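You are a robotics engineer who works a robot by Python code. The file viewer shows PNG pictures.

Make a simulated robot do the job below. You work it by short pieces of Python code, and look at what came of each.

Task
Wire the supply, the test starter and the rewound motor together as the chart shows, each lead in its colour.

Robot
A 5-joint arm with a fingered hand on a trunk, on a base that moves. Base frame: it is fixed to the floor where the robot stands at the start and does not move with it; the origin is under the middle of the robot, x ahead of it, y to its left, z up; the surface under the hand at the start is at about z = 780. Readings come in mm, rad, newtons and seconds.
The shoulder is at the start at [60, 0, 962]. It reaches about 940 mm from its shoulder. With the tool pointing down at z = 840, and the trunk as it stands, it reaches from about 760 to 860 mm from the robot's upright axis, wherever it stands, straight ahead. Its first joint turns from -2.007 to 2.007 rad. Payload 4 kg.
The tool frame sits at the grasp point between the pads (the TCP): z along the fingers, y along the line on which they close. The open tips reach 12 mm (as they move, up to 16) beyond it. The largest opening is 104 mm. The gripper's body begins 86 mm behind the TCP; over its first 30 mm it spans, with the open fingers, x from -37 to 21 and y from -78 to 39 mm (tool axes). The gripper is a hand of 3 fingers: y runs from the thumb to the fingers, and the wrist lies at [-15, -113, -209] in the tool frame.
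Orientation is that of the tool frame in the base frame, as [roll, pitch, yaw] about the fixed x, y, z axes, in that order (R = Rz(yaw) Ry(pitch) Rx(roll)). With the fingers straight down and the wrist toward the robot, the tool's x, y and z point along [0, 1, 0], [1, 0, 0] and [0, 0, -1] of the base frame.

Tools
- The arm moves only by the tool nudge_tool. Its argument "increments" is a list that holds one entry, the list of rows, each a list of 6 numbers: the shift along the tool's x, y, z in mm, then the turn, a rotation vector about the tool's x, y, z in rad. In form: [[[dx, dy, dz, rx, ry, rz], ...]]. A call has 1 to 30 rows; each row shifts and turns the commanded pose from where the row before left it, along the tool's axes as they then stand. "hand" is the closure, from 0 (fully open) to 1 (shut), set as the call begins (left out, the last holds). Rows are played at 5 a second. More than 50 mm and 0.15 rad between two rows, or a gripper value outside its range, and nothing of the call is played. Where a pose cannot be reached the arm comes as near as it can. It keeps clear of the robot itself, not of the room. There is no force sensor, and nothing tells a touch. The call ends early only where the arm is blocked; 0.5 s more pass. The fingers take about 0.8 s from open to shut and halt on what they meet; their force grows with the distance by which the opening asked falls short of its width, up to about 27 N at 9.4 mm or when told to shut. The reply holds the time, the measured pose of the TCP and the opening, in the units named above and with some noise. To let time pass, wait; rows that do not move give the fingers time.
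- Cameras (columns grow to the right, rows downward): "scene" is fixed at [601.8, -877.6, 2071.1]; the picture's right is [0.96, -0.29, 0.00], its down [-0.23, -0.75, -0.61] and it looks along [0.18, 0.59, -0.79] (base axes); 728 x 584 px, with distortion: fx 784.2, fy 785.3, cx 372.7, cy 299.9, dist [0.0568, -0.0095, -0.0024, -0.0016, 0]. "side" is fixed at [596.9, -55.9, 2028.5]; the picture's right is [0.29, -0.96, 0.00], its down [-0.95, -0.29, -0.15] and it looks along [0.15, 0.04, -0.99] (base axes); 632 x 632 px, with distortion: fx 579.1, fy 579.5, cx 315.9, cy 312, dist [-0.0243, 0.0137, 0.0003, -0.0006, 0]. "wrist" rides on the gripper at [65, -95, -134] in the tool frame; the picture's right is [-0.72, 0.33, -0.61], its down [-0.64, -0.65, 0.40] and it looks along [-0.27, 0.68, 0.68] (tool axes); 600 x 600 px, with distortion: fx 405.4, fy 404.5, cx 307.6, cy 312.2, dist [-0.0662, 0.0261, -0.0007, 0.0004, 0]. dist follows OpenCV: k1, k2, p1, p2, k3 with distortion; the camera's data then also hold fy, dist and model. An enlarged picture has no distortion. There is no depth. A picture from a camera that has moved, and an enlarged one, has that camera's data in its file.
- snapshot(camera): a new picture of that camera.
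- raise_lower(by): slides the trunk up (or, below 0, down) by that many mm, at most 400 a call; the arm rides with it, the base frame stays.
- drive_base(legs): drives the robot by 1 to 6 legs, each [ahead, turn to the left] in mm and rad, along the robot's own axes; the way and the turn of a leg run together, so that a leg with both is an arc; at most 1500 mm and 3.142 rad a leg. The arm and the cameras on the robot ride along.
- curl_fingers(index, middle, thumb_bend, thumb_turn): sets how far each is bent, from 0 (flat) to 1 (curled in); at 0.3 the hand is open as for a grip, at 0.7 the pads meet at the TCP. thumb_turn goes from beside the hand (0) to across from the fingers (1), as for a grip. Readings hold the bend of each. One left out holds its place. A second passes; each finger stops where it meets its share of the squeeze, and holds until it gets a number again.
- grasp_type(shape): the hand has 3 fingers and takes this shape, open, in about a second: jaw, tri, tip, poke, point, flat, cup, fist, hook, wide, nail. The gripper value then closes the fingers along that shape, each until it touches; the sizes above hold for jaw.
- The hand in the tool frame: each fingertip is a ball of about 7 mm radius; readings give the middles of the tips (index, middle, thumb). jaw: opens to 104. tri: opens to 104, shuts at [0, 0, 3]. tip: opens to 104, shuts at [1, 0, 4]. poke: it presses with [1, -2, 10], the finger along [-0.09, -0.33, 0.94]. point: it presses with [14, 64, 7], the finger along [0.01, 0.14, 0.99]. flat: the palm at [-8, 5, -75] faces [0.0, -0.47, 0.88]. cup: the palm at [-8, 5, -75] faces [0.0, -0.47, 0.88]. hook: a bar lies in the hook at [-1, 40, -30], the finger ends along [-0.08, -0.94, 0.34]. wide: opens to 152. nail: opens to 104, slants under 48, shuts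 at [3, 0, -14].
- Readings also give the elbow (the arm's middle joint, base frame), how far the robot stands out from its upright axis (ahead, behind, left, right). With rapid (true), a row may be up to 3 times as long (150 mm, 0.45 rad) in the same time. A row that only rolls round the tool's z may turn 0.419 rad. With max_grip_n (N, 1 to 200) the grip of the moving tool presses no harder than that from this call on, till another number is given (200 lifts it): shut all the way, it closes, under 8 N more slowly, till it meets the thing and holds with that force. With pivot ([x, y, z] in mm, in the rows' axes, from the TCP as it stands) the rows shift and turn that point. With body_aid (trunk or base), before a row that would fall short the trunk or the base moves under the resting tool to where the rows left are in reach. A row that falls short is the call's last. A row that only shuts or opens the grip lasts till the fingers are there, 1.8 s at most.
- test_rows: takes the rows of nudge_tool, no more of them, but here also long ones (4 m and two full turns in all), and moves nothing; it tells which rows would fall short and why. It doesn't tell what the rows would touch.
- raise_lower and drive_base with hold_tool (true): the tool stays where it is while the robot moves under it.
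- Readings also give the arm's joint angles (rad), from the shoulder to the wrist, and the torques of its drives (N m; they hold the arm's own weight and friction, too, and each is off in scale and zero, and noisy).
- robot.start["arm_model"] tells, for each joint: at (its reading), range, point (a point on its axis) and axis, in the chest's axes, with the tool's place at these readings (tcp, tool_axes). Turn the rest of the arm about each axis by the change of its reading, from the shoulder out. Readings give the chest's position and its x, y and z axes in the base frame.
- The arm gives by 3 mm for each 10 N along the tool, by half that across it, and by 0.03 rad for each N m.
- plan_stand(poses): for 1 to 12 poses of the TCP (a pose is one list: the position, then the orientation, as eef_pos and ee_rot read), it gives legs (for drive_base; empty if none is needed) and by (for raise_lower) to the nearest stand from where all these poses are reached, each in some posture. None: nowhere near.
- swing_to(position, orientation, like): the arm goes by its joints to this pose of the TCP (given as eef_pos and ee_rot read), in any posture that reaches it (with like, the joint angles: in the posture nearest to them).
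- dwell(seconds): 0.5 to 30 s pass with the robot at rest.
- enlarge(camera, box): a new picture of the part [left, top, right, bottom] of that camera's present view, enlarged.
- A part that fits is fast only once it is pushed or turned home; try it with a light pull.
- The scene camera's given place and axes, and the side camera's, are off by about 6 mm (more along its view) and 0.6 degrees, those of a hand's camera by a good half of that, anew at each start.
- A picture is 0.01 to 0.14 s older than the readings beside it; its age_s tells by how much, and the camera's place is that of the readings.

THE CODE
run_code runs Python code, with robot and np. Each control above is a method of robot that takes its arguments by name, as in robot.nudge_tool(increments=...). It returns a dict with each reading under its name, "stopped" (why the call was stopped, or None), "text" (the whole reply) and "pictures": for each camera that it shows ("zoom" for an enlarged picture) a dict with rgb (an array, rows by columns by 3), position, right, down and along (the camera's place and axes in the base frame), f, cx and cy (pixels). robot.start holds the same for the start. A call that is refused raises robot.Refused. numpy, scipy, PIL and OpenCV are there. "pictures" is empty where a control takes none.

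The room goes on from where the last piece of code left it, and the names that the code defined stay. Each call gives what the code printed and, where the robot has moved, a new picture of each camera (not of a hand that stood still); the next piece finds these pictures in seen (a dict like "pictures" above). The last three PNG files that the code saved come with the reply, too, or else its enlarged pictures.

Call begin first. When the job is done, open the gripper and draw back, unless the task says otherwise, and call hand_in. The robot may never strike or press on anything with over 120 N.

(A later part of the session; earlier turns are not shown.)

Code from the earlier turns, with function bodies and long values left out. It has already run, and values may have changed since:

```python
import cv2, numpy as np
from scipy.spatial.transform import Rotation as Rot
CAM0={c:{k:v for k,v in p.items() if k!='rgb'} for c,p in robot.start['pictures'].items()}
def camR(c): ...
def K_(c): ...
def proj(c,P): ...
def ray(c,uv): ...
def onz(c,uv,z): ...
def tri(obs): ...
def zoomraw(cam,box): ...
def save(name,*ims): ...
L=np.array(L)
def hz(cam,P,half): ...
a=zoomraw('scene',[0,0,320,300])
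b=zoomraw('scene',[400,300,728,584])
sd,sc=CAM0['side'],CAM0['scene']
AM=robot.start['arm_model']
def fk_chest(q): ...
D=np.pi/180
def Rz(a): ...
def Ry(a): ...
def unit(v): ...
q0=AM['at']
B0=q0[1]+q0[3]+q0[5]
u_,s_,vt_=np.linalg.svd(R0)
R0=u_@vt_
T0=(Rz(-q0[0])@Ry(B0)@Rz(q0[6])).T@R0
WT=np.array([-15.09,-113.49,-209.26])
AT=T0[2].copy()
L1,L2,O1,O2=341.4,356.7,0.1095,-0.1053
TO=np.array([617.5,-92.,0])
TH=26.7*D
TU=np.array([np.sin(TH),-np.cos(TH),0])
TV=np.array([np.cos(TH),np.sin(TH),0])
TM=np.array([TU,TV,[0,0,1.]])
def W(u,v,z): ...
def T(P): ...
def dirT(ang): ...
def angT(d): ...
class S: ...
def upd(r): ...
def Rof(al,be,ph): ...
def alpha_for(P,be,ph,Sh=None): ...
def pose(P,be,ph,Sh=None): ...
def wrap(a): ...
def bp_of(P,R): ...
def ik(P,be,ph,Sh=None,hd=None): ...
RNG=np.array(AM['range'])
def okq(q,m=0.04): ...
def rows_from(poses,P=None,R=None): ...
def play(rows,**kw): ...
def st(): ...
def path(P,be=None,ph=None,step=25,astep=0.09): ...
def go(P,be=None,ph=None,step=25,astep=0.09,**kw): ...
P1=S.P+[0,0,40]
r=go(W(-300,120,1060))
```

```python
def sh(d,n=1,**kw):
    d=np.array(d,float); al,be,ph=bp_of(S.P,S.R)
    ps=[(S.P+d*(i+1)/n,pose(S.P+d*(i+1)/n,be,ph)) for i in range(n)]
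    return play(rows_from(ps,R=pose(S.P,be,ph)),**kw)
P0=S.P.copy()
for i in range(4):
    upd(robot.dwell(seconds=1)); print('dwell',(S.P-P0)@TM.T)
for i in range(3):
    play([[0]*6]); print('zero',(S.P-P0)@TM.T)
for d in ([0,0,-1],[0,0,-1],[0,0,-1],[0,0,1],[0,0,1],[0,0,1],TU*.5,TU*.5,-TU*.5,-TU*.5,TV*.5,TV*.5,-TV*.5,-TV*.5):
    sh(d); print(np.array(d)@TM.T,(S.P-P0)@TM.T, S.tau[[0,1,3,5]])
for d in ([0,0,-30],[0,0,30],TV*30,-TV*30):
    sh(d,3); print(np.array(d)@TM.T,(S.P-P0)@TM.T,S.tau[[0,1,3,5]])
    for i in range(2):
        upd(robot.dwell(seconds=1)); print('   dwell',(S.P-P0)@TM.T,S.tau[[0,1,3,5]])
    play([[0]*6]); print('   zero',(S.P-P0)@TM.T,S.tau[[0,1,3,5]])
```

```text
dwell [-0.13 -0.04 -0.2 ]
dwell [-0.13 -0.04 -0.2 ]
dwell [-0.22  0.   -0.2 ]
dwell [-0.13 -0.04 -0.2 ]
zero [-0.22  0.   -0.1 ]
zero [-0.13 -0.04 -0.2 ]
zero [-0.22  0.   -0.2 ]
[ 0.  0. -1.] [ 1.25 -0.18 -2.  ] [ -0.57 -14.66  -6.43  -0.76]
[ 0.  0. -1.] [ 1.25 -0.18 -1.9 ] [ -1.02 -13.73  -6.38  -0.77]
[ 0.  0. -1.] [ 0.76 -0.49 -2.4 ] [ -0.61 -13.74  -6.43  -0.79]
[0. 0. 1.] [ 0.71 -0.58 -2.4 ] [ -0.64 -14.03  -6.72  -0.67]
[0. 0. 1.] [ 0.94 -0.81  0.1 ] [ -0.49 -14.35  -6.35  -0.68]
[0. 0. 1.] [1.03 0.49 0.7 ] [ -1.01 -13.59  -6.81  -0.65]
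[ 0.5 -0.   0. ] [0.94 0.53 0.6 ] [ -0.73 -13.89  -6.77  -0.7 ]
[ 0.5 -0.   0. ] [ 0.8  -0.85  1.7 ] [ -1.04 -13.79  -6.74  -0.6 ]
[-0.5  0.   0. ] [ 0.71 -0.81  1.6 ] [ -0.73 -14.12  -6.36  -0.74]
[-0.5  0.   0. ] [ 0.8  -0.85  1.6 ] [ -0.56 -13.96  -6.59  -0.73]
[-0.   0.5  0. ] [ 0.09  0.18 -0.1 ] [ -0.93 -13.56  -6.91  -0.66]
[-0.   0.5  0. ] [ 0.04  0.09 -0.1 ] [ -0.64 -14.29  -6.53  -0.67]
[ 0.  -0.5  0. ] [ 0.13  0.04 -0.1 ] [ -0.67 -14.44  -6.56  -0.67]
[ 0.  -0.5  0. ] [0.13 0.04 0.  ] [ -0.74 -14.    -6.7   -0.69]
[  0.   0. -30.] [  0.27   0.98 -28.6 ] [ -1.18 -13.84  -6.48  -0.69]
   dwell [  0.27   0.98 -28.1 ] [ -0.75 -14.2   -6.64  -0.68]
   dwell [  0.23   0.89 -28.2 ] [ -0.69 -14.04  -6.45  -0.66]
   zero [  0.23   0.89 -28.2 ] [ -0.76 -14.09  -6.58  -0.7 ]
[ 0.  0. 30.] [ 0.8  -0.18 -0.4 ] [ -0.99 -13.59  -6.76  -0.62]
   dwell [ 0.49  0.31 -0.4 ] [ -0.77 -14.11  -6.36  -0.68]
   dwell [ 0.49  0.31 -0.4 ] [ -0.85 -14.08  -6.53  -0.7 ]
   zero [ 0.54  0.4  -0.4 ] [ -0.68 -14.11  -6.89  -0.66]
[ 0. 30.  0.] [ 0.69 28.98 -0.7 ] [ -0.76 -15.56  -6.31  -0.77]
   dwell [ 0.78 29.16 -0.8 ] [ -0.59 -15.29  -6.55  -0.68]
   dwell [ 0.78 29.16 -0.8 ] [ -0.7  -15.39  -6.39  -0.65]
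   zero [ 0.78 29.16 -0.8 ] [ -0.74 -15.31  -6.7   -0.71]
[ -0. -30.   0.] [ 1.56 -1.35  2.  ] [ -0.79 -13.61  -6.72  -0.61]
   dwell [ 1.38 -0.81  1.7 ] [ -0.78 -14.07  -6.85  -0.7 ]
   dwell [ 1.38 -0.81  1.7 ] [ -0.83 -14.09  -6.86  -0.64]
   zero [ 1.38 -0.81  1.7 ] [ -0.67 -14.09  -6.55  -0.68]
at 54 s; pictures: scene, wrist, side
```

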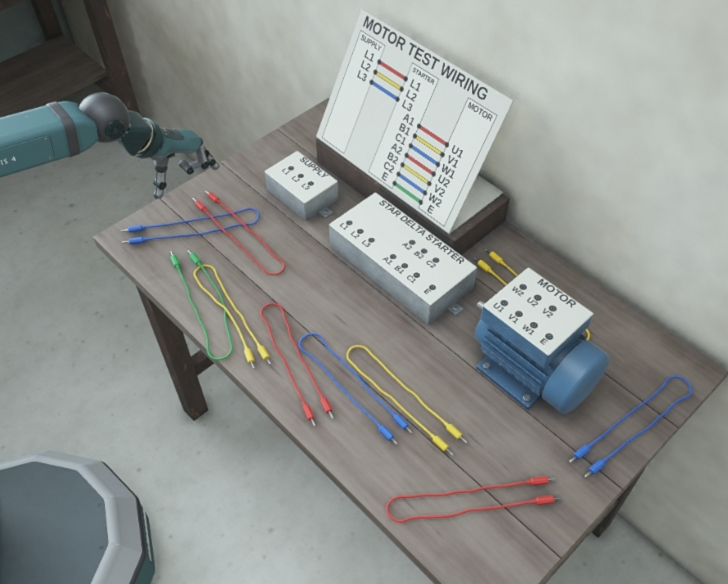

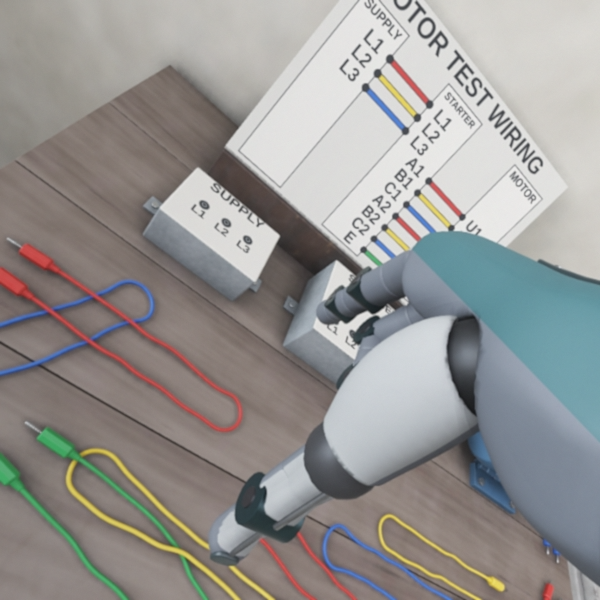

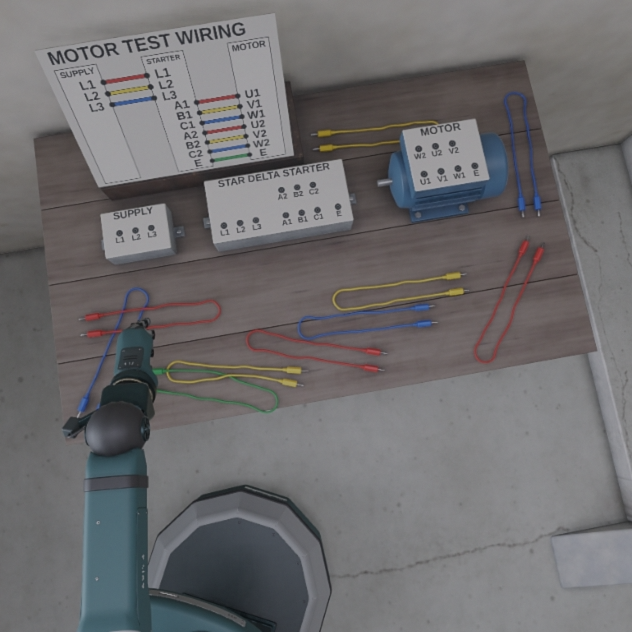

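```python
P0=S.P.copy()
for nm,d in (('u',TU),('v',TV),('z',np.array([0,0,1.]))):
    c=0
    for s_ in [1]*10+[-1]*10:
        sh(d*0.4*s_); c+=0.4*s_; print(nm,'%.1f'%c,(S.P-P0)@TM.T, S.q[[0,1,3,5,6]]*1000, S.r['ee_rot'], S.C[2])
```

```text
u 0.4 [ 0.62 -0.76 -0.1 ] [-382.  208. 1522.  768.    5.] [-3.139, -0.003, 1.949] 964.9
u 0.8 [ 0.67 -0.67 -0.1 ] [-382.  208. 1520.  768.    5.] [-3.139, -0.003, 1.949] 964.9
u 1.2 [-1.03  1.08 -0.9 ] [-380.  211. 1517.  768.    3.] [-3.139, -0.001, 1.949] 964.9
u 1.6 [ 0.49  0.31 -1.9 ] [-379.  209. 1520.  768.    3.] [-3.139, -0.001, 1.949] 964.9
u 2.0 [ 0.45  0.22 -1.9 ] [-379.  209. 1520.  768.    3.] [-3.139, -0.001, 1.949] 964.9
u 2.4 [ 2.15  0.93 -1.3 ] [-377.  209. 1518.  768.    2.] [-3.14, -0.001, 1.948] 964.9
u 2.8 [ 2.73 -0.59 -1.7 ] [-377.  208. 1522.  766.    0.] [-3.141, 0.0, 1.946] 964.9
u 3.2 [ 2.73 -0.59 -1.6 ] [-377.  208. 1522.  766.    0.] [-3.141, 0.0, 1.946] 964.9
u 3.6 [ 2.95 -1.26 -1.2 ] [-375.  206. 1524.  766.    0.] [-3.141, 0.0, 1.946] 964.9
u 4.0 [ 2.9  -1.12 -1.3 ] [-375.  206. 1524.  766.    5.] [-3.139, -0.005, 1.941] 964.9
u 3.6 [ 2.73 -1.04 -1.2 ] [-375.  208. 1524.  766.    5.] [-3.14, -0.001, 1.941] 964.9
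u 3.2 [ 1.3  -0.32 -1.7 ] [-377.  209. 1522.  766.    5.] [-3.14, -0.003, 1.941] 964.9
u 2.8 [ 1.25 -0.41 -1.7 ] [-377.  209. 1522.  766.    5.] [-3.14, -0.003, 1.941] 964.9
u 2.4 [ 1.34 -0.45 -1.7 ] [-377.  209. 1522.  766.    5.] [-3.14, -0.003, 1.941] 964.9
u 2.0 [ 0.45  0.45 -1.9 ] [-379.  209. 1522.  766.    7.] [-3.14, -0.003, 1.943] 964.9
u 1.6 [ 0.09  0.18 -0.4 ] [-379.  209. 1520.  768.    7.] [-3.14, -0.005, 1.944] 964.9
u 1.2 [-0.   -0.45 -1.9 ] [-380.  208. 1522.  768.    9.] [-3.14, -0.005, 1.944] 964.9
u 0.8 [ 0.04 -0.36 -1.9 ] [-380.  206. 1522.  768.    9.] [-3.14, -0.005, 1.944] 964.9
u 0.4 [-2.01  0.9  -0.7 ] [-382.  209. 1520.  768.   10.] [-3.14, -0.005, 1.944] 964.9
u 0.0 [-1.97  0.76 -0.7 ] [-382.  209. 1520.  768.   10.] [-3.14, -0.005, 1.944] 964.9
v 0.4 [-1.07  2.55 -0.6 ] [-380.  211. 1517.  768.    9.] [-3.14, -0.005, 1.944] 964.9
v 0.8 [-1.07  2.55 -0.6 ] [-380.  211. 1517.  768.    9.] [-3.14, -0.005, 1.944] 964.9
v 1.2 [-1.11  2.46 -0.6 ] [-380.  211. 1517.  768.    9.] [-3.14, -0.005, 1.944] 964.9
v 1.6 [-1.11  2.46 -0.6 ] [-380.  211. 1517.  768.    9.] [-3.14, -0.005, 1.944] 964.9
v 2.0 [-0.04  3.04 -1.3 ] [-380.  216. 1511.  770.    9.] [-3.14, -0.005, 1.944] 964.9
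v 2.4 [ 0.01  2.91 -1.2 ] [-380.  216. 1511.  770.    9.] [-3.14, -0.005, 1.944] 964.9
v 2.8 [-1.82  4.16 -1.1 ] [-382.  218. 1508.  770.   10.] [-3.139, -0.004, 1.946] 964.9
v 3.2 [-1.82  4.16 -1.  ] [-382.  218. 1508.  770.   10.] [-3.139, -0.004, 1.946] 964.9
v 3.6 [-1.6   4.16 -2.6 ] [-382.  222. 1506.  770.    9.] [-3.139, -0.005, 1.943] 964.9
v 4.0 [-0.88  4.47 -0.9 ] [-382.  222. 1503.  773.    9.] [-3.139, -0.005, 1.943] 964.9
v 3.6 [-1.11  2.69 -0.6 ] [-380.  220. 1506.  771.    9.] [-3.139, -0.005, 1.943] 964.9
v 3.2 [-1.11  2.69 -0.6 ] [-380.  220. 1506.  771.    9.] [-3.139, -0.005, 1.943] 964.9
v 2.8 [-1.11  2.69 -0.6 ] [-380.  220. 1506.  771.    9.] [-3.139, -0.005, 1.943] 964.9
v 2.4 [-1.07  3.22 -1.1 ] [-382.  216. 1510.  771.    9.] [-3.139, -0.005, 1.943] 964.9
v 2.0 [-1.25  1.97 -1.7 ] [-382.  215. 1511.  770.    9.] [-3.139, -0.005, 1.943] 964.9
v 1.6 [-0.67  0.23 -1.9 ] [-382.  211. 1518.  768.    9.] [-3.139, -0.005, 1.943] 964.9
v 1.2 [-0.58  0.4  -2.  ] [-382.  211. 1518.  768.    9.] [-3.139, -0.005, 1.943] 964.9
v 0.8 [-0.54  0.49 -2.  ] [-382.  211. 1517.  768.    9.] [-3.139, -0.005, 1.943] 964.9
v 0.4 [-0.54  0.49 -2.  ] [-382.  211. 1517.  768.    9.] [-3.139, -0.005, 1.943] 964.9
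v 0.0 [-0.22  1.12 -1.1 ] [-380.  208. 1524.  766.    9.] [-3.139, -0.005, 1.943] 964.9
z 0.4 [-1.43  0.5  -0.7 ] [-380.  208. 1520.  768.    9.] [-3.139, -0.005, 1.943] 964.9
z 0.8 [-1.43  0.5  -0.8 ] [-380.  208. 1520.  770.    9.] [-3.139, -0.005, 1.943] 964.9
z 1.2 [0.09 0.63 0.8 ] [-380.  208. 1518.  771.    9.] [-3.139, -0.005, 1.943] 964.9
z 1.6 [0.09 0.63 0.7 ] [-380.  208. 1518.  771.    9.] [-3.139, -0.005, 1.943] 964.9
z 2.0 [-0.85 -1.03  1.8 ] [-380.  208. 1515.  773.    9.] [-3.139, -0.005, 1.943] 964.9
z 2.4 [-0.85 -1.03  1.7 ] [-380.  208. 1515.  773.    9.] [-3.139, -0.005, 1.943] 964.9
z 2.8 [-0.98  0.94  3.  ] [-382.  208. 1511.  777.    9.] [-3.139, -0.005, 1.943] 964.9
z 3.2 [-0.98  0.94  3.  ] [-382.  208. 1511.  777.    9.] [-3.139, -0.005, 1.943] 964.9
z 3.6 [-0.98  0.94  2.9 ] [-382.  208. 1513.  777.    9.] [-3.139, -0.005, 1.943] 964.9
z 4.0 [-1.12  0.67  3.5 ] [-382.  208. 1510.  778.    9.] [-3.139, -0.005, 1.943] 964.9
z 3.6 [-1.12  0.67  3.5 ] [-382.  208. 1510.  778.    9.] [-3.139, -0.005, 1.943] 964.9
z 3.2 [-1.48  0.18  0.9 ] [-382.  209. 1511.  777.    9.] [-3.139, -0.005, 1.943] 964.9
z 2.8 [-1.48  0.18  0.9 ] [-382.  209. 1511.  777.    9.] [-3.139, -0.005, 1.943] 964.9
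z 2.4 [0.99 0.62 0.4 ] [-380.  208. 1515.  773.    9.] [-3.139, -0.005, 1.943] 964.9
z 2.0 [-2.37  0.63  1.  ] [-382.  206. 1518.  773.   10.] [-3.139, -0.005, 1.943] 964.9
z 1.6 [-2.32  0.72  1.  ] [-382.  206. 1518.  773.   10.] [-3.139, -0.005, 1.943] 964.9
z 1.2 [-1.03 -0.04  0.7 ] [-382.  208. 1518.  770.   10.] [-3.139, -0.005, 1.943] 964.9
z 0.8 [-0.98  0.05  0.8 ] [-382.  208. 1518.  770.   10.] [-3.139, -0.005, 1.943] 964.9
z 0.4 [-0.98  0.05  0.9 ] [-382.  208. 1518.  770.   10.] [-3.139, -0.005, 1.943] 964.9
z 0.0 [-1.34  0.23 -1.7 ] [-382.  208. 1522.  768.   10.] [-3.139, -0.005, 1.943] 964.9
at 78 s; pictures: scene, wrist, side
```

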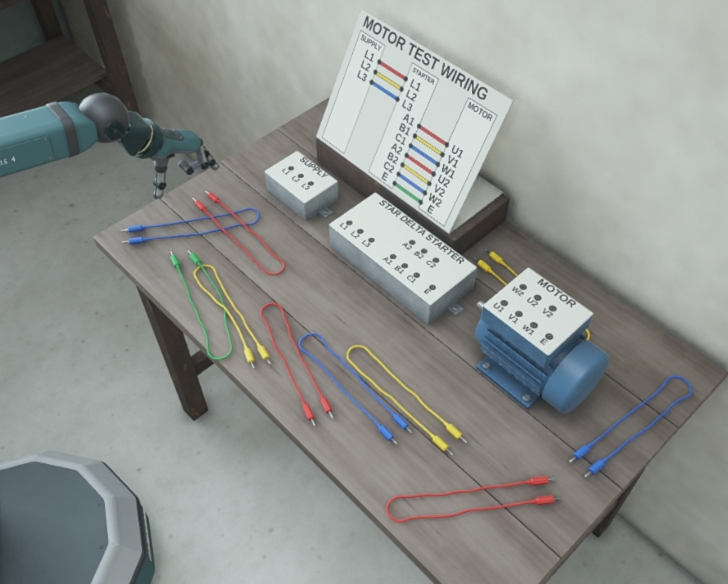

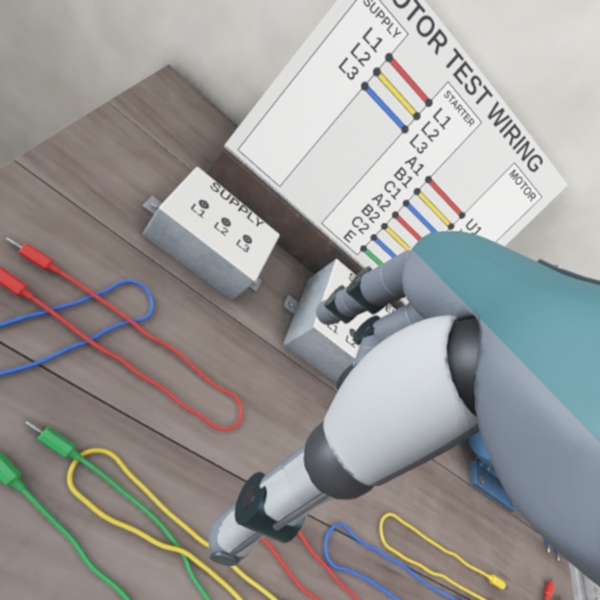

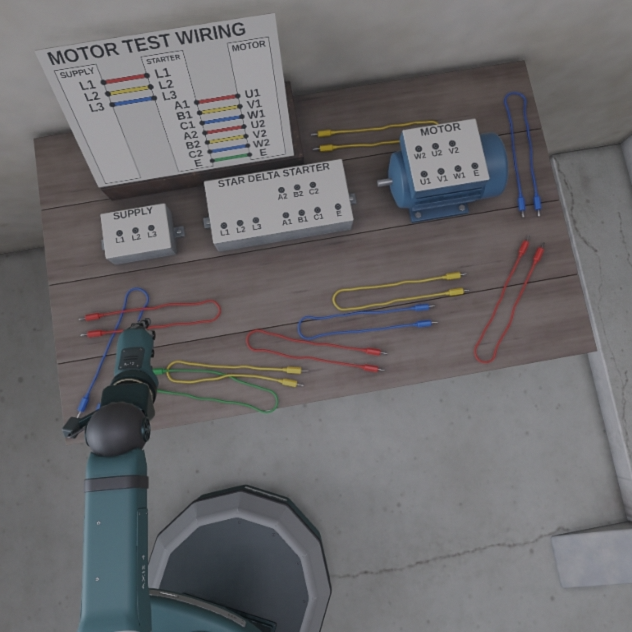

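```python
def zoomP(cam,P,half,c=None):
    c=(CAM0[cam] if cam!='wrist' else wcam0()) if c is None else c
    u=proj(c,P)[0]; Wd,Hh={'wrist':(600,600),'side':(632,632),'scene':(728,584)}[cam]
    hx=half; hy=half*Hh/Wd
    x=np.clip(u[0],hx,Wd-hx); y=np.clip(u[1],hy,Hh-hy)
    return zoomraw(cam,[x-hx,y-hy,x+hx,y+hy])
c=CAM0['wrist']; Rs=Rot.from_euler('xyz',robot.start['ee_rot']).as_matrix()
WC_p=Rs.T@(c['position']-robot.start['eef_pos']); WC_R=camR(c)@Rs
print(WC_p,WC_R)
def wcam0(P=None,R=None):
    P=S.P if P is None else P; R=S.R if R is None else R
    c=dict(CAM0['wrist']); c['position']=P+R@WC_p; M=WC_R@R.T; c['right'],c['down'],c['along']=M; return c
def blobs(z,minr=6,maxr=90):
    g=cv2.GaussianBlur(z['rgb'].astype(np.float32).mean(2),(0,0),0.8)
    hi=np.percentile(g,85); out=[]
    m=(g<hi*0.62).astype(np.uint8)
    cs,_=cv2.findContours(m,cv2.RETR_CCOMP,cv2.CHAIN_APPROX_NONE)
    for k in cs:
        if len(k)<20: continue
        (x,y),(a,b),an=cv2.fitEllipse(k)
        if not(minr<max(a,b)/2<maxr) or min(a,b)/max(a,b)<0.25: continue
        pts=k[:,0,:]-[x,y]; t=np.radians(an); p=pts@np.array([[np.cos(t),-np.sin(t)],[np.sin(t),np.cos(t)]])
        e=np.std(np.hypot(p[:,0]/(a/2),p[:,1]/(b/2)))*min(a,b)/2
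        if e<0.55 and m[int(np.clip(y+0.38*min(a,b),0,m.shape[0]-1)),int(np.clip(x,0,m.shape[1]-1))]: out.append((x,y,max(a,b)/2,min(a,b)/2,e))
    return out
c=0
for s_ in [0]+[1]*8+[-1]*8:
    sh(TU*0.4*s_); c+=0.4*s_
    z=zoomraw('wrist',[175,175,275,275]); b=sorted(blobs(z,15))
    print('%.1f'%c,np.array(b)[:,:2].ravel(),(S.P-P0)@TM.T, z['position']-wcam0()['position'])
save('a.png',z); print(z['f'])
```

```text
[  66.3   -96.15 -133.94] [[-0.72  0.33 -0.61]
 [-0.64 -0.65  0.41]
 [-0.27  0.68  0.68]]
0.0 [174.9  177.52 175.62 176.18 221.83 478.36 308.04 284.72 308.79 283.44 435.36 387.26 436.08 386.03] [-1.34  0.23 -1.7 ] [ 0.31 -0.99  0.38]
0.4 [174.61 177.89 175.38 176.52 307.82 285.17 308.52 283.79 435.05 387.61 435.86 386.31] [-1.34  0.23 -1.6 ] [ 0.31 -0.99  0.28]
0.8 [167.15 171.81 167.85 170.37 213.02 473.38 300.69 279.32 301.39 277.98 428.29 382.1  429.11 380.92] [-0.36  0.4  -2.7 ] [ 2.01 -0.99  1.68]
1.2 [167.09 171.76 167.67 170.31 215.1  473.19 300.56 279.3  301.29 277.93 428.2  382.08 429.01 380.9 ] [-0.45  0.45 -2.7 ] [ 1.91 -0.99  1.68]
1.6 [159.43 165.08 160.13 163.67 293.36 273.01 294.1  271.68 421.33 376.14 422.14 374.95] [ 0.9   0.89 -2.  ] [ 0.63 -1.33  1.04]
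2.0 [163.76 168.25 164.43 166.89 211.93 470.25 297.5  276.11 298.19 274.75 425.28 379.1  426.03 377.87] [ 1.12  0.44 -1.3 ] [ 0.66 -0.32  0.34]
2.4 [156.87 162.58 157.57 161.28 290.89 270.64 291.73 269.35 419.   373.93 419.88 372.76] [ 3.49  0.48 -1.7 ] [0.23 0.77 0.54]
2.8 [156.63 162.38 157.36 161.05 204.38 464.71 290.7  270.51 291.41 269.18 418.76 373.81 419.6  372.56] [ 3.4   0.53 -1.7 ] [0.23 0.67 0.54]
3.2 [156.78 162.29 157.43 160.92 290.81 270.44 291.59 269.14 418.89 373.77 419.73 372.54] [ 3.4   0.53 -1.7 ] [0.13 0.67 0.54]
2.8 [162.45 163.15 163.2  161.77 296.26 271.22 296.97 269.8  424.09 374.34 424.88 373.02] [ 1.65 -0.72 -2.6 ] [ 0.93 -0.13 -0.56]
2.4 [162.43 163.89 163.16 162.49 209.54 465.59 296.15 271.7  296.96 270.42 424.06 374.92 424.84 373.64] [ 1.7  -0.63 -2.6 ] [ 0.93 -0.13 -0.56]
2.0 [162.35 163.91 163.07 162.54 296.09 271.76 296.86 270.52 423.92 374.96 424.71 373.69] [ 1.7  -0.63 -2.6 ] [ 0.93 -0.13 -0.56]
1.6 [162.75 172.97 163.44 171.59 296.32 280.55 297.05 279.28 424.07 383.38 424.88 382.04] [ 0.62 -0.54 -1.7 ] [ 2.16 -0.32  1.34]
1.2 [162.47 168.83 163.25 167.41 210.45 470.63 296.12 276.52 296.9  275.22 423.99 379.46 424.8  378.16] [ 0.98 -0.94 -2.1 ] [ 2.16 -0.22  1.44]
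0.8 [170.67 175.06 171.42 173.67 304.02 282.51 304.78 281.17 431.53 385.22 432.27 383.96] [-0.67  1.57 -1.2 ] [ 0.21 -1.79 -0.62]
0.4 [170.53 175.29 171.29 174.03 218.68 476.92 303.89 282.74 304.7  281.44 431.41 385.44 432.17 384.17] [-0.67  1.57 -1.2 ] [ 0.21 -1.89 -0.52]
0.0 [170.37 175.39 171.13 174.13 217.96 476.67 303.82 282.86 304.5  281.5  431.28 385.58 432.09 384.27] [-0.67  1.57 -1.2 ] [ 0.21 -1.89 -0.52]
2384.8
at 85 s; pictures: scene, wrist, side, a.png
```

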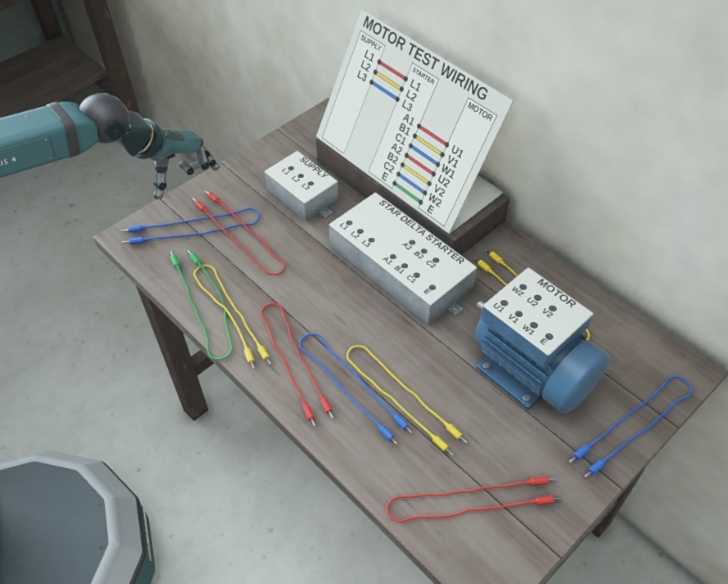

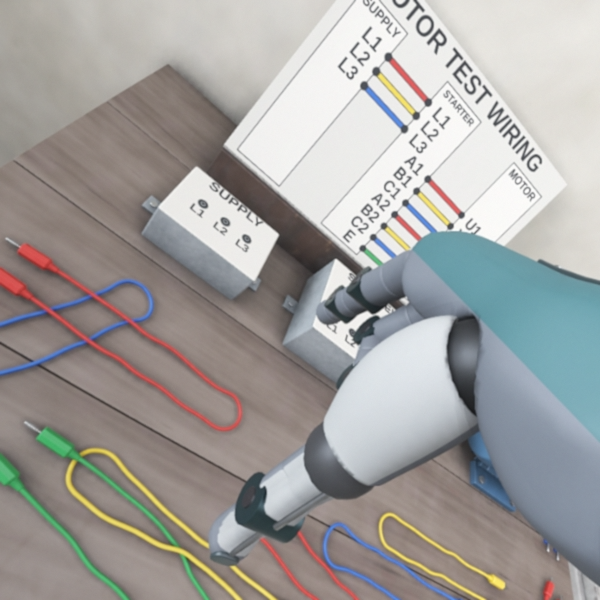

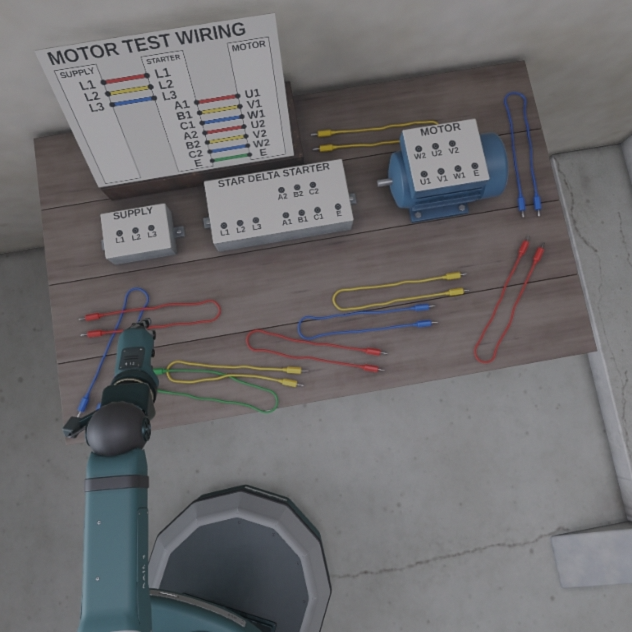

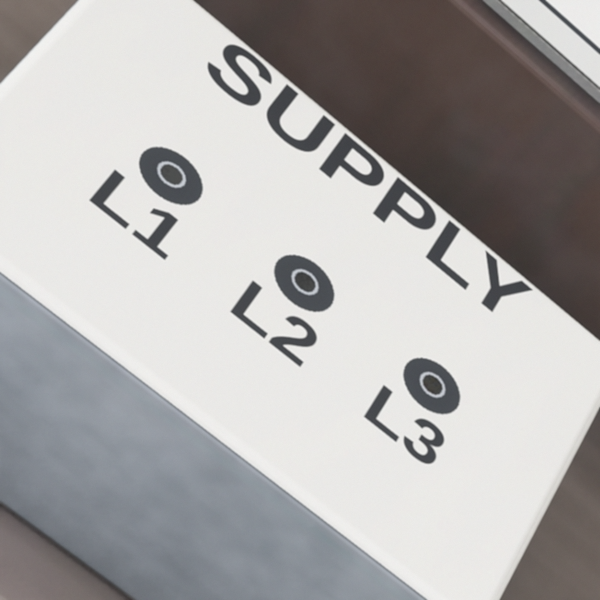

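```python
WC_p=np.array([65.,-95,-134])
S.Pc=S.P.copy(); _,S.be,S.ph=bp_of(S.P,S.R)
def resync(g=1.0):
    _,be,ph=bp_of(S.P,S.R); S.Pc=S.Pc+g*(S.P-S.Pc); S.be+=g*(be-S.be); S.ph+=g*(ph-S.ph)
def path(P,be=None,ph=None,step=25,astep=0.09,frm=None):
    P0,be0,ph0=(S.Pc,S.be,S.ph) if frm is None else frm
    be=be0 if be is None else be; ph=ph0 if ph is None else ph
    P=np.array(P,float); al0=alpha_for(P0,be0,ph0); al1=alpha_for(P,be,ph)
    n=max(1,int(np.ceil(max(np.linalg.norm(P-P0)/step,(np.hypot(be-be0,ph-ph0)+1.3*abs(wrap(al1-al0)))/astep)-1e-6)))
    out=[]
    for i in range(1,n+1):
        t=i/n; Pi=P0+(P-P0)*t; b=be0+(be-be0)*t; f=ph0+(ph-ph0)*t
        q=ik(Pi,b,f)
        if not okq(q,0.0): raise Exception('unreachable %s %s'%(T(Pi),q))
        out.append((Pi,b,f))
    return out
def follow(ps,free=True,**kw):
    rows=rows_from([(p,pose(p,b,f)) for p,b,f in ps],S.Pc,pose(S.Pc,S.be,S.ph))
    r=play(rows,**kw); S.Pc,S.be,S.ph=ps[-1]; S.Pc=S.Pc.copy()
    S.err=(S.P-S.Pc)@TM.T
    extra=[l for l in r['text'].split('\n') if not any(l.startswith(k) for k in KNOWN)]
    if extra: print('NOTE',extra)
    if r.get('stopped'): resync(1.0)
    elif free:
        if np.linalg.norm(S.err)>4: print('big err',S.err)
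        resync(0.3)
    return r
KNOWN=['time_s','eef_pos','ee_rot','width','shape','bend','fingertips','joint','elbow','trunk travel','robot x','stands out','chest']
def go(P,be=None,ph=None,step=25,astep=0.09,free=True,**kw):
    return follow(path(P,be,ph,step,astep),free,**kw)
def arc(rad_deg,dist,z,be=None,ph=None):
    # move on an arc about the shoulder
    d0=S.Pc-S.S; r0=np.hypot(*d0[:2]); a0=wrap(np.arctan2(d0[1],d0[0])-S.hd); a1=wrap(TH-rad_deg*D-S.hd)
    be=S.be if be is None else be; ph=S.ph if ph is None else ph
    n=int(np.ceil(max((abs(a1-a0)*max(r0,dist)+abs(dist-r0)+abs(z-S.Pc[2]))/40,(abs(a1-a0)+np.hypot(be-S.be,ph-S.ph))/0.12,1)))
    ps=[]
    for i in range(1,n+1):
        t=i/n;a=a0+(a1-a0)*t+S.hd;r=r0+(dist-r0)*t
        p=np.array([S.S[0]+r*np.cos(a),S.S[1]+r*np.sin(a),S.Pc[2]+(z-S.Pc[2])*t]); b=S.be+(be-S.be)*t; f=S.ph+(ph-S.ph)*t
        if not okq(ik(p,b,f),0): raise Exception('unreachable arc %s'%ik(p,b,f))
        ps.append((p,b,f))
    return follow(ps)
def snap(c): return robot.snapshot(camera=c)['pictures'][c]
arc(10,500,1120,125*D); st(); print(S.err)
arc(100,500,1120); st(); print(S.err); a=snap('wrist')
arc(130,500,1120); st(); print(S.err); b=snap('wrist'); save('a.png',a,b); look1=(a,b)
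```

```text
TCP(uvz) [-248.12   34.57 1119.7 ] radial 11.6 be 124.8 ph 0.7 w 102.1 q [-0.26 -0.2   1.94  0.44  0.01] base [-359.87 -511.21  964.9 ] hd 26.7 t 86.8
[-1.99 -0.35 -0.3 ]
big err [5.46 1.75 1.9 ]
TCP(uvz) [ 164.95 -542.68 1121.9 ] radial 101.4 be 124.6 ph 0.8 w 102.1 q [ 1.31 -0.18  1.92  0.44  0.01] base [-359.83 -511.12  964.9 ] hd 26.7 t 91.6
[5.46 1.75 1.9 ]
big err [ 4.    1.04 -1.4 ]
TCP(uvz) [  54.16 -777.88 1118.6 ] radial 131.2 be 125.1 ph 0.7 w 102.1 q [ 1.83 -0.18  1.92  0.45  0.01] base [-359.87 -511.21  964.9 ] hd 26.7 t 93.6
[ 4.    1.04 -1.4 ]
at 94 s; pictures: scene, wrist, side, a.png
```

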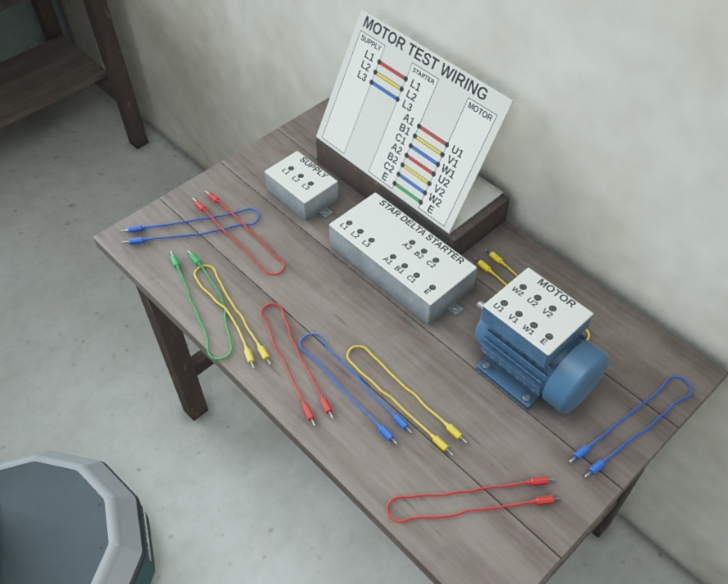

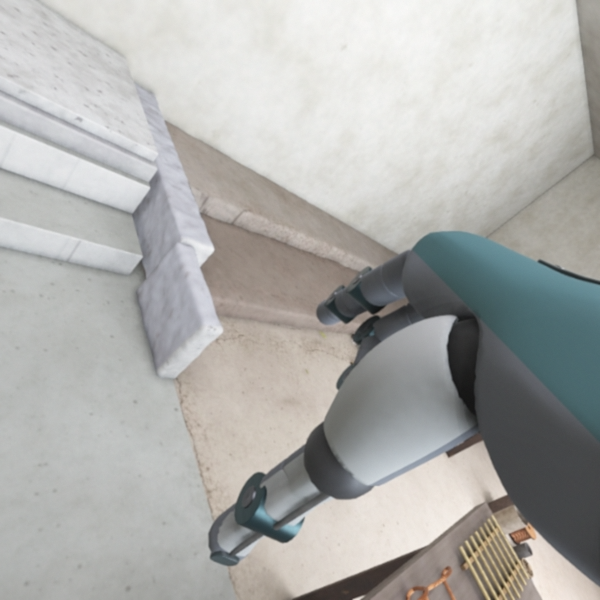

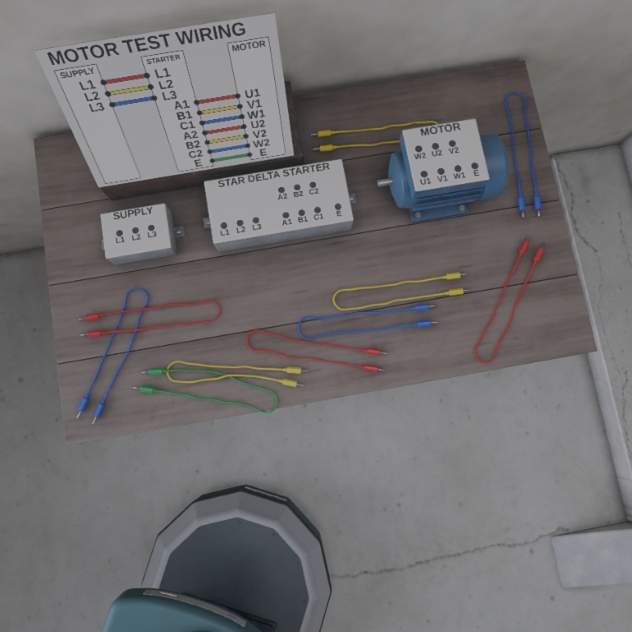

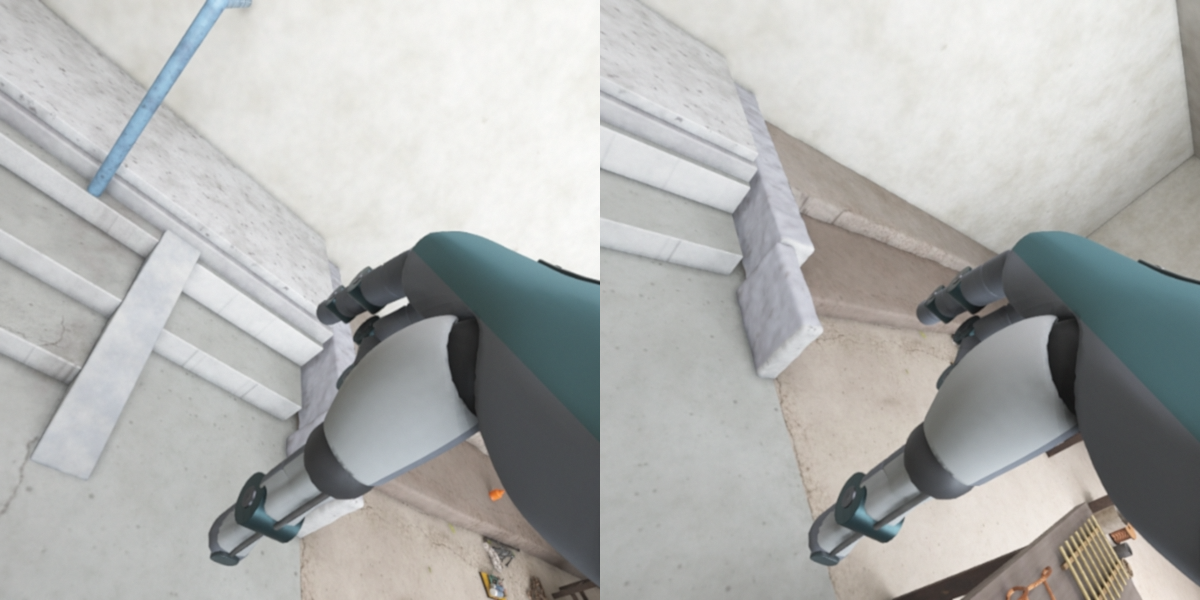

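```python
def drive(legs):
    r=upd(robot.drive_base(legs=[[float(a),float(b)] for a,b in legs]))
    extra=[l for l in r['text'].split('\n') if not any(l.startswith(k) for k in KNOWN)]
    if extra: print('NOTE',extra)
    resync(1.0); return r
def trunk(by):
    r=upd(robot.raise_lower(by=float(by))); S.Pc=S.Pc+[0,0,by]
    extra=[l for l in r['text'].split('\n') if not any(l.startswith(k) for k in KNOWN)]
    if extra: print('NOTE',extra)
    return r
def stand(u,v,hd=0):
    d=(W(u,v,0)-S.C)[:2]; L=np.linalg.norm(d); h1=TH-hd*D; legs=[]
    if L>12:
        a=np.arctan2(d[1],d[0]); opts=[(abs(wrap(a+k-S.hd))+abs(wrap(h1-a-k)),a+k,sg) for k,sg in((0,1),(np.pi,-1))]
        _,a,sg=min(opts)
        if abs(wrap(a-S.hd))>0.01: drive([[0,wrap(a-S.hd)]])
        drive([[sg*L,0]])
    if abs(wrap(h1-S.hd))>0.02: drive([[0,wrap(h1-S.hd)]])
    st()
def tuck(z=1130):
    if S.Pc[2]<z-5: go([S.Pc[0],S.Pc[1],z])
    arc((TH-S.hd)/D,500,z,135*D,0)
tuck(); st()
stand(100,-400,0); print(S.r['text'])
```

```text
big err [ 3.89 -2.07 -1.4 ]
TCP(uvz) [-104.32  -12.9  1128.6 ] radial 28.9 be 135.1 ph -0.6 w 102.1 q [ 0.04 -0.11  1.74  0.72 -0.01] base [-359.83 -511.12  964.9 ] hd 26.7 t 99.3
TCP(uvz) [ 103.06  160.4  1130.9 ] radial 1.5 be 135.0 ph -0.3 w 102.1 q [ 0.03 -0.11  1.74  0.72 -0.  ] base [ 105.77 -397.51  965.2 ] hd -0.5 t 108.6
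time_s: 108.6
eef_pos: [807.1, -112.0, 1130.9]
ee_rot: [3.001, 0.001, 2.015]
width: 102.1
shape: tip
bend: [0.3, 0.93, 0.32, 0.97]
fingertips: [[1.2, 58.9, 2.1], [-9.0, -4.1, -46.8], [-0.2, -60.4, 0.6]]
joint angles: [0.033, -0.108, 0.0, 1.738, 0.0, 0.724, -0.002]
joint torques: [-1.06, -8.8, 0.51, -6.67, 0.1, -0.8, 0.0]
elbow: [365.0, -338.1, 1304.5]
trunk travel left (down, up): [-475.0, 515.0]
robot x, y, heading: [310.8, -366.4, 0.48]
stands out: [627.0, 286.0, 326.0, 326.0]
chest position: [309.9, -365.1, 965.2]
chest axes: [[0.8897, 0.4565, 0.0], [-0.4565, 0.8897, -0.0001], [-0.0001, 0.0001, 1.0]]
at 109 s; pictures: scene, wrist, side
```

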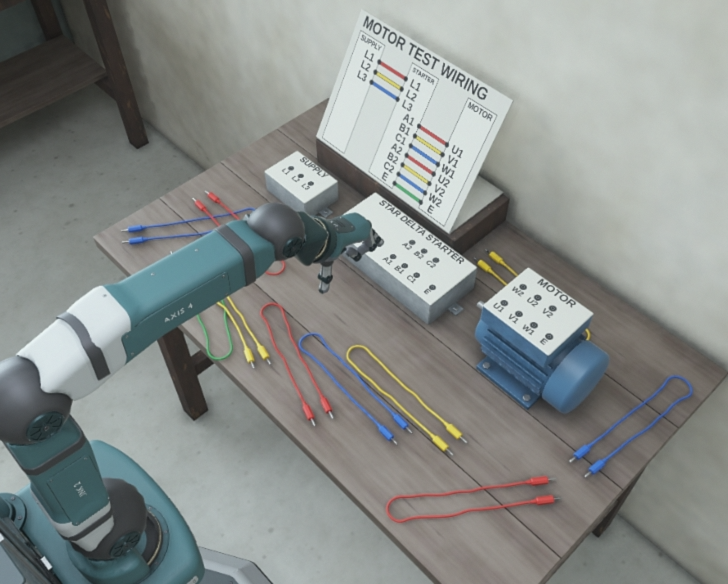

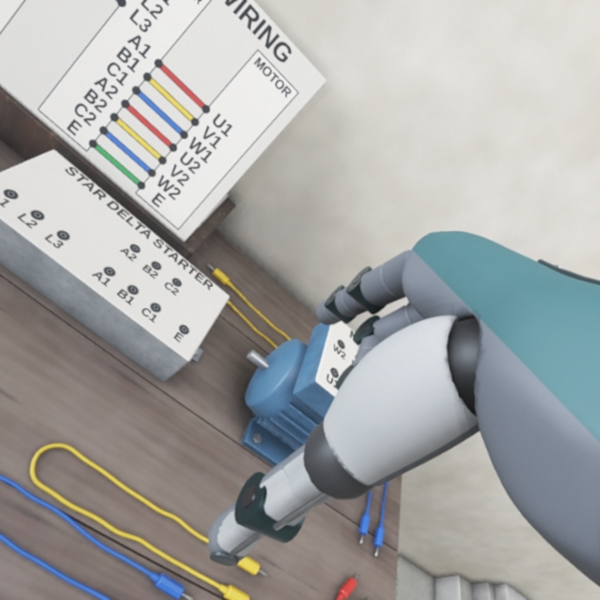

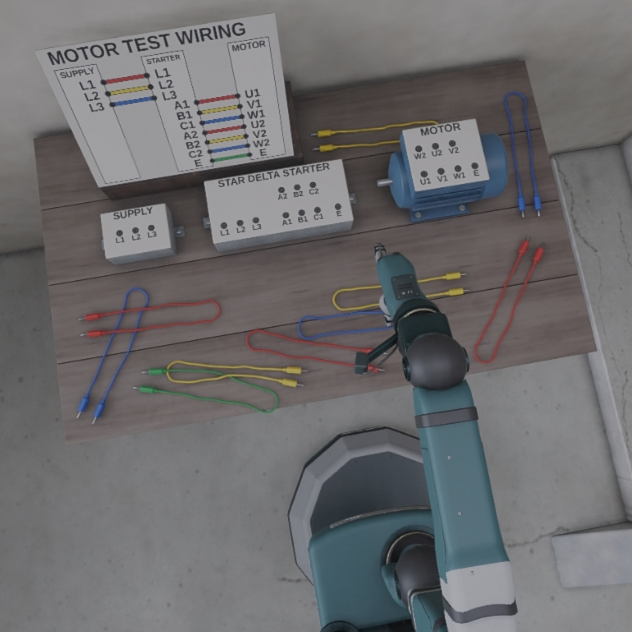

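```python
def bp_down(dt):
    m=T0@unit(dt); ph=-np.arctan2(m[1],m[0]); return np.pi-np.arctan2(np.hypot(m[0],m[1]),m[2]),ph
print(np.array(bp_down([1,0,1]))/D,np.array(bp_down([-1,0,1]))/D)
px={'sL1':(119.5,233),'sL2':(135.5,230.3),'sL3':(151.3,227.8),'L1':(224,225.7),'L2':(240,223),'L3':(256,220.4),'A1':(285.7,215.4),'B1':(301.6,212.7),'C1':(317.4,210),'E':(337.8,206.7),
'A2':(281.4,190),'B2':(297.1,187.4),'C2':(312.8,184.8),'U1':(423.3,174.5),'V1':(440.3,171.6),'W1':(457.2,168.8),'mE':(474,166),'W2':(417.9,149.3),'U2':(434.8,146.5),'V2':(451.5,143.7)}
GR={'sup':['sL1','sL2','sL3'],'stL':['L1','L2','L3'],'stR':['A1','B1','C1','E','A2','B2','C2'],'mot':['U1','V1','W1','mE','W2','U2','V2']}
SK={k:onz(sd,v,965 if k in GR['mot'] else 862)[0] for k,v in px.items()}
for k in SK: print(k,T(SK[k]))
def find_sockets(z,names,cfun=lambda z:z,tol=14,shift=True):
    c=cfun(z); pr=proj(c,[SK[k] for k in names]); dist=np.linalg.norm(np.mean([SK[k] for k in names],0)-c['position']); sc_=c['f']/dist
    b=[x for x in blobs(z,5.6*sc_,8.6*sc_)]
    if not b: return {}
    b=np.array(b); dd=b[None,:,:2]-pr[:,None,:]; best=(0,np.zeros(2))
    if shift:
        for s_ in dd.reshape(-1,2):
            if np.linalg.norm(s_)>tol*sc_: continue
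            n=(np.linalg.norm(dd-s_,axis=2).min(1)<2.5*sc_).sum()
            if n>best[0]: best=(n,s_)
    out={}
    for i,k in enumerate(names):
        e=np.linalg.norm(dd[i]-best[1],axis=1); j=e.argmin()
        if e[j]<(2.5 if shift else tol)*sc_: out[k]=b[j,:2]
    return out
def meta(z): return {k:v for k,v in z.items() if k!='rgb'}
OBS=[]
def collect(cam):
    n=[]
    for g,names in GR.items():
        c=CAM0[cam] if cam!='wrist' else wcam0(); Pm=np.mean([SK[k] for k in names],0)
        if (Pm-c['position'])@c['along']<50: continue
        u=proj(c,Pm)[0]
        if cam=='wrist' and not(0<u[0]<600 and 0<u[1]<600): continue
        if unit(Pm-c['position'])@c['along']<0.7: continue
        half=max(52 if cam!='scene' else 62,c['f']*85/np.linalg.norm(Pm-c['position']))
        z=zoomP(cam,Pm,min(half,250)); f=find_sockets(z,names,tol=16 if cam=='wrist' else 25)
        if len(f)>=2: OBS.append(dict(cam=cam,z=meta(z),f=f,P=S.P.copy(),R=S.R.copy(),Pc=S.Pc.copy(),q=S.q.copy(),id=S.r['time_s'])); n.append((g,len(f)))
    print(cam,n)
collect('side'); collect('wrist')
for P,be,ph in [((-60,250,1050),143,0),((-200,230,1030),150,-20),((-230,260,1000),125,-59),((30,300,980),125,-59),((150,280,1080),125,-59),((330,300,1090),125,-59),((350,300,1120),150,-10),((400,250,1120),160,20)]:
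    if P[2]>S.Pc[2]: go([S.Pc[0],S.Pc[1],P[2]])
    go(W(*P),be*D,ph*D); robot.dwell(seconds=0.5); print(P,S.err); collect('wrist')
collect('scene')
```

```text
[124.39 -58.98] [124.4   58.96]
sL1 [-385.65  412.31  862.  ]
sL2 [-351.9   412.29  862.  ]
sL3 [-318.6   411.91  862.  ]
L1 [-168.07  390.07  862.  ]
L2 [-134.23  390.09  862.  ]
L3 [-100.39  389.89  862.  ]
A1 [-37.4  389.93 862.  ]
B1 [ -3.6  390.01 862.  ]
C1 [ 30.05 390.14 862.  ]
E [ 73.52 389.91 862.  ]
A2 [-37.22 446.52 862.  ]
B2 [ -3.62 446.5  862.  ]
C2 [ 30.04 446.49 862.  ]
U1 [238.04 391.05 965.  ]
V1 [271.77 391.26 965.  ]
W1 [305.36 391.32 965.  ]
mE [338.85 391.42 965.  ]
W2 [238.12 443.56 965.  ]
U2 [271.87 443.67 965.  ]
V2 [305.32 443.86 965.  ]
side [('sup', 3), ('stL', 3), ('stR', 7), ('mot', 7)]
wrist [('stR', 7), ('mot', 2)]
(-60, 250, 1050) [-0.41  0.45  2.9 ]
wrist [('stL', 3), ('stR', 4)]
(-200, 230, 1030) [-0.44  0.43  3.6 ]
wrist []
(-230, 260, 1000) [-0.87 -0.38  1.3 ]
wrist []
(30, 300, 980) [0.27 0.77 2.7 ]
wrist [('stR', 2)]
(150, 280, 1080) [ 1.19  0.81 -0.6 ]
wrist [('mot', 4)]
(330, 300, 1090) [-1.04  0.42 -1.7 ]
wrist []
Traceback (most recent call last):
  File "code11", line 42, in <module>
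    go(W(*P),be*D,ph*D); robot.dwell(seconds=0.5); print(P,S.err); collect('wrist')
    ~~^^^^^^^^^^^^^^^^^
  File "code9", line 31, in go
    return follow(path(P,be,ph,step,astep),free,**kw)
                  ~~~~^^^^^^^^^^^^^^^^^^^^
  File "code9", line 15, in path
    if not okq(q,0.0): raise Exception('unreachable %s %s'%(T(Pi),q))
                       ^^^^^^^^^^^^^^^^^^^^^^^^^^^^^^^^^^^^^^^^^^^^^^
Exception: unreachable [ 348.29  300.02 1120.  ] None
at 127 s; pictures: scene, wrist, side, 225_zoom.png, 226_zoom.png, 230_zoom.png
```

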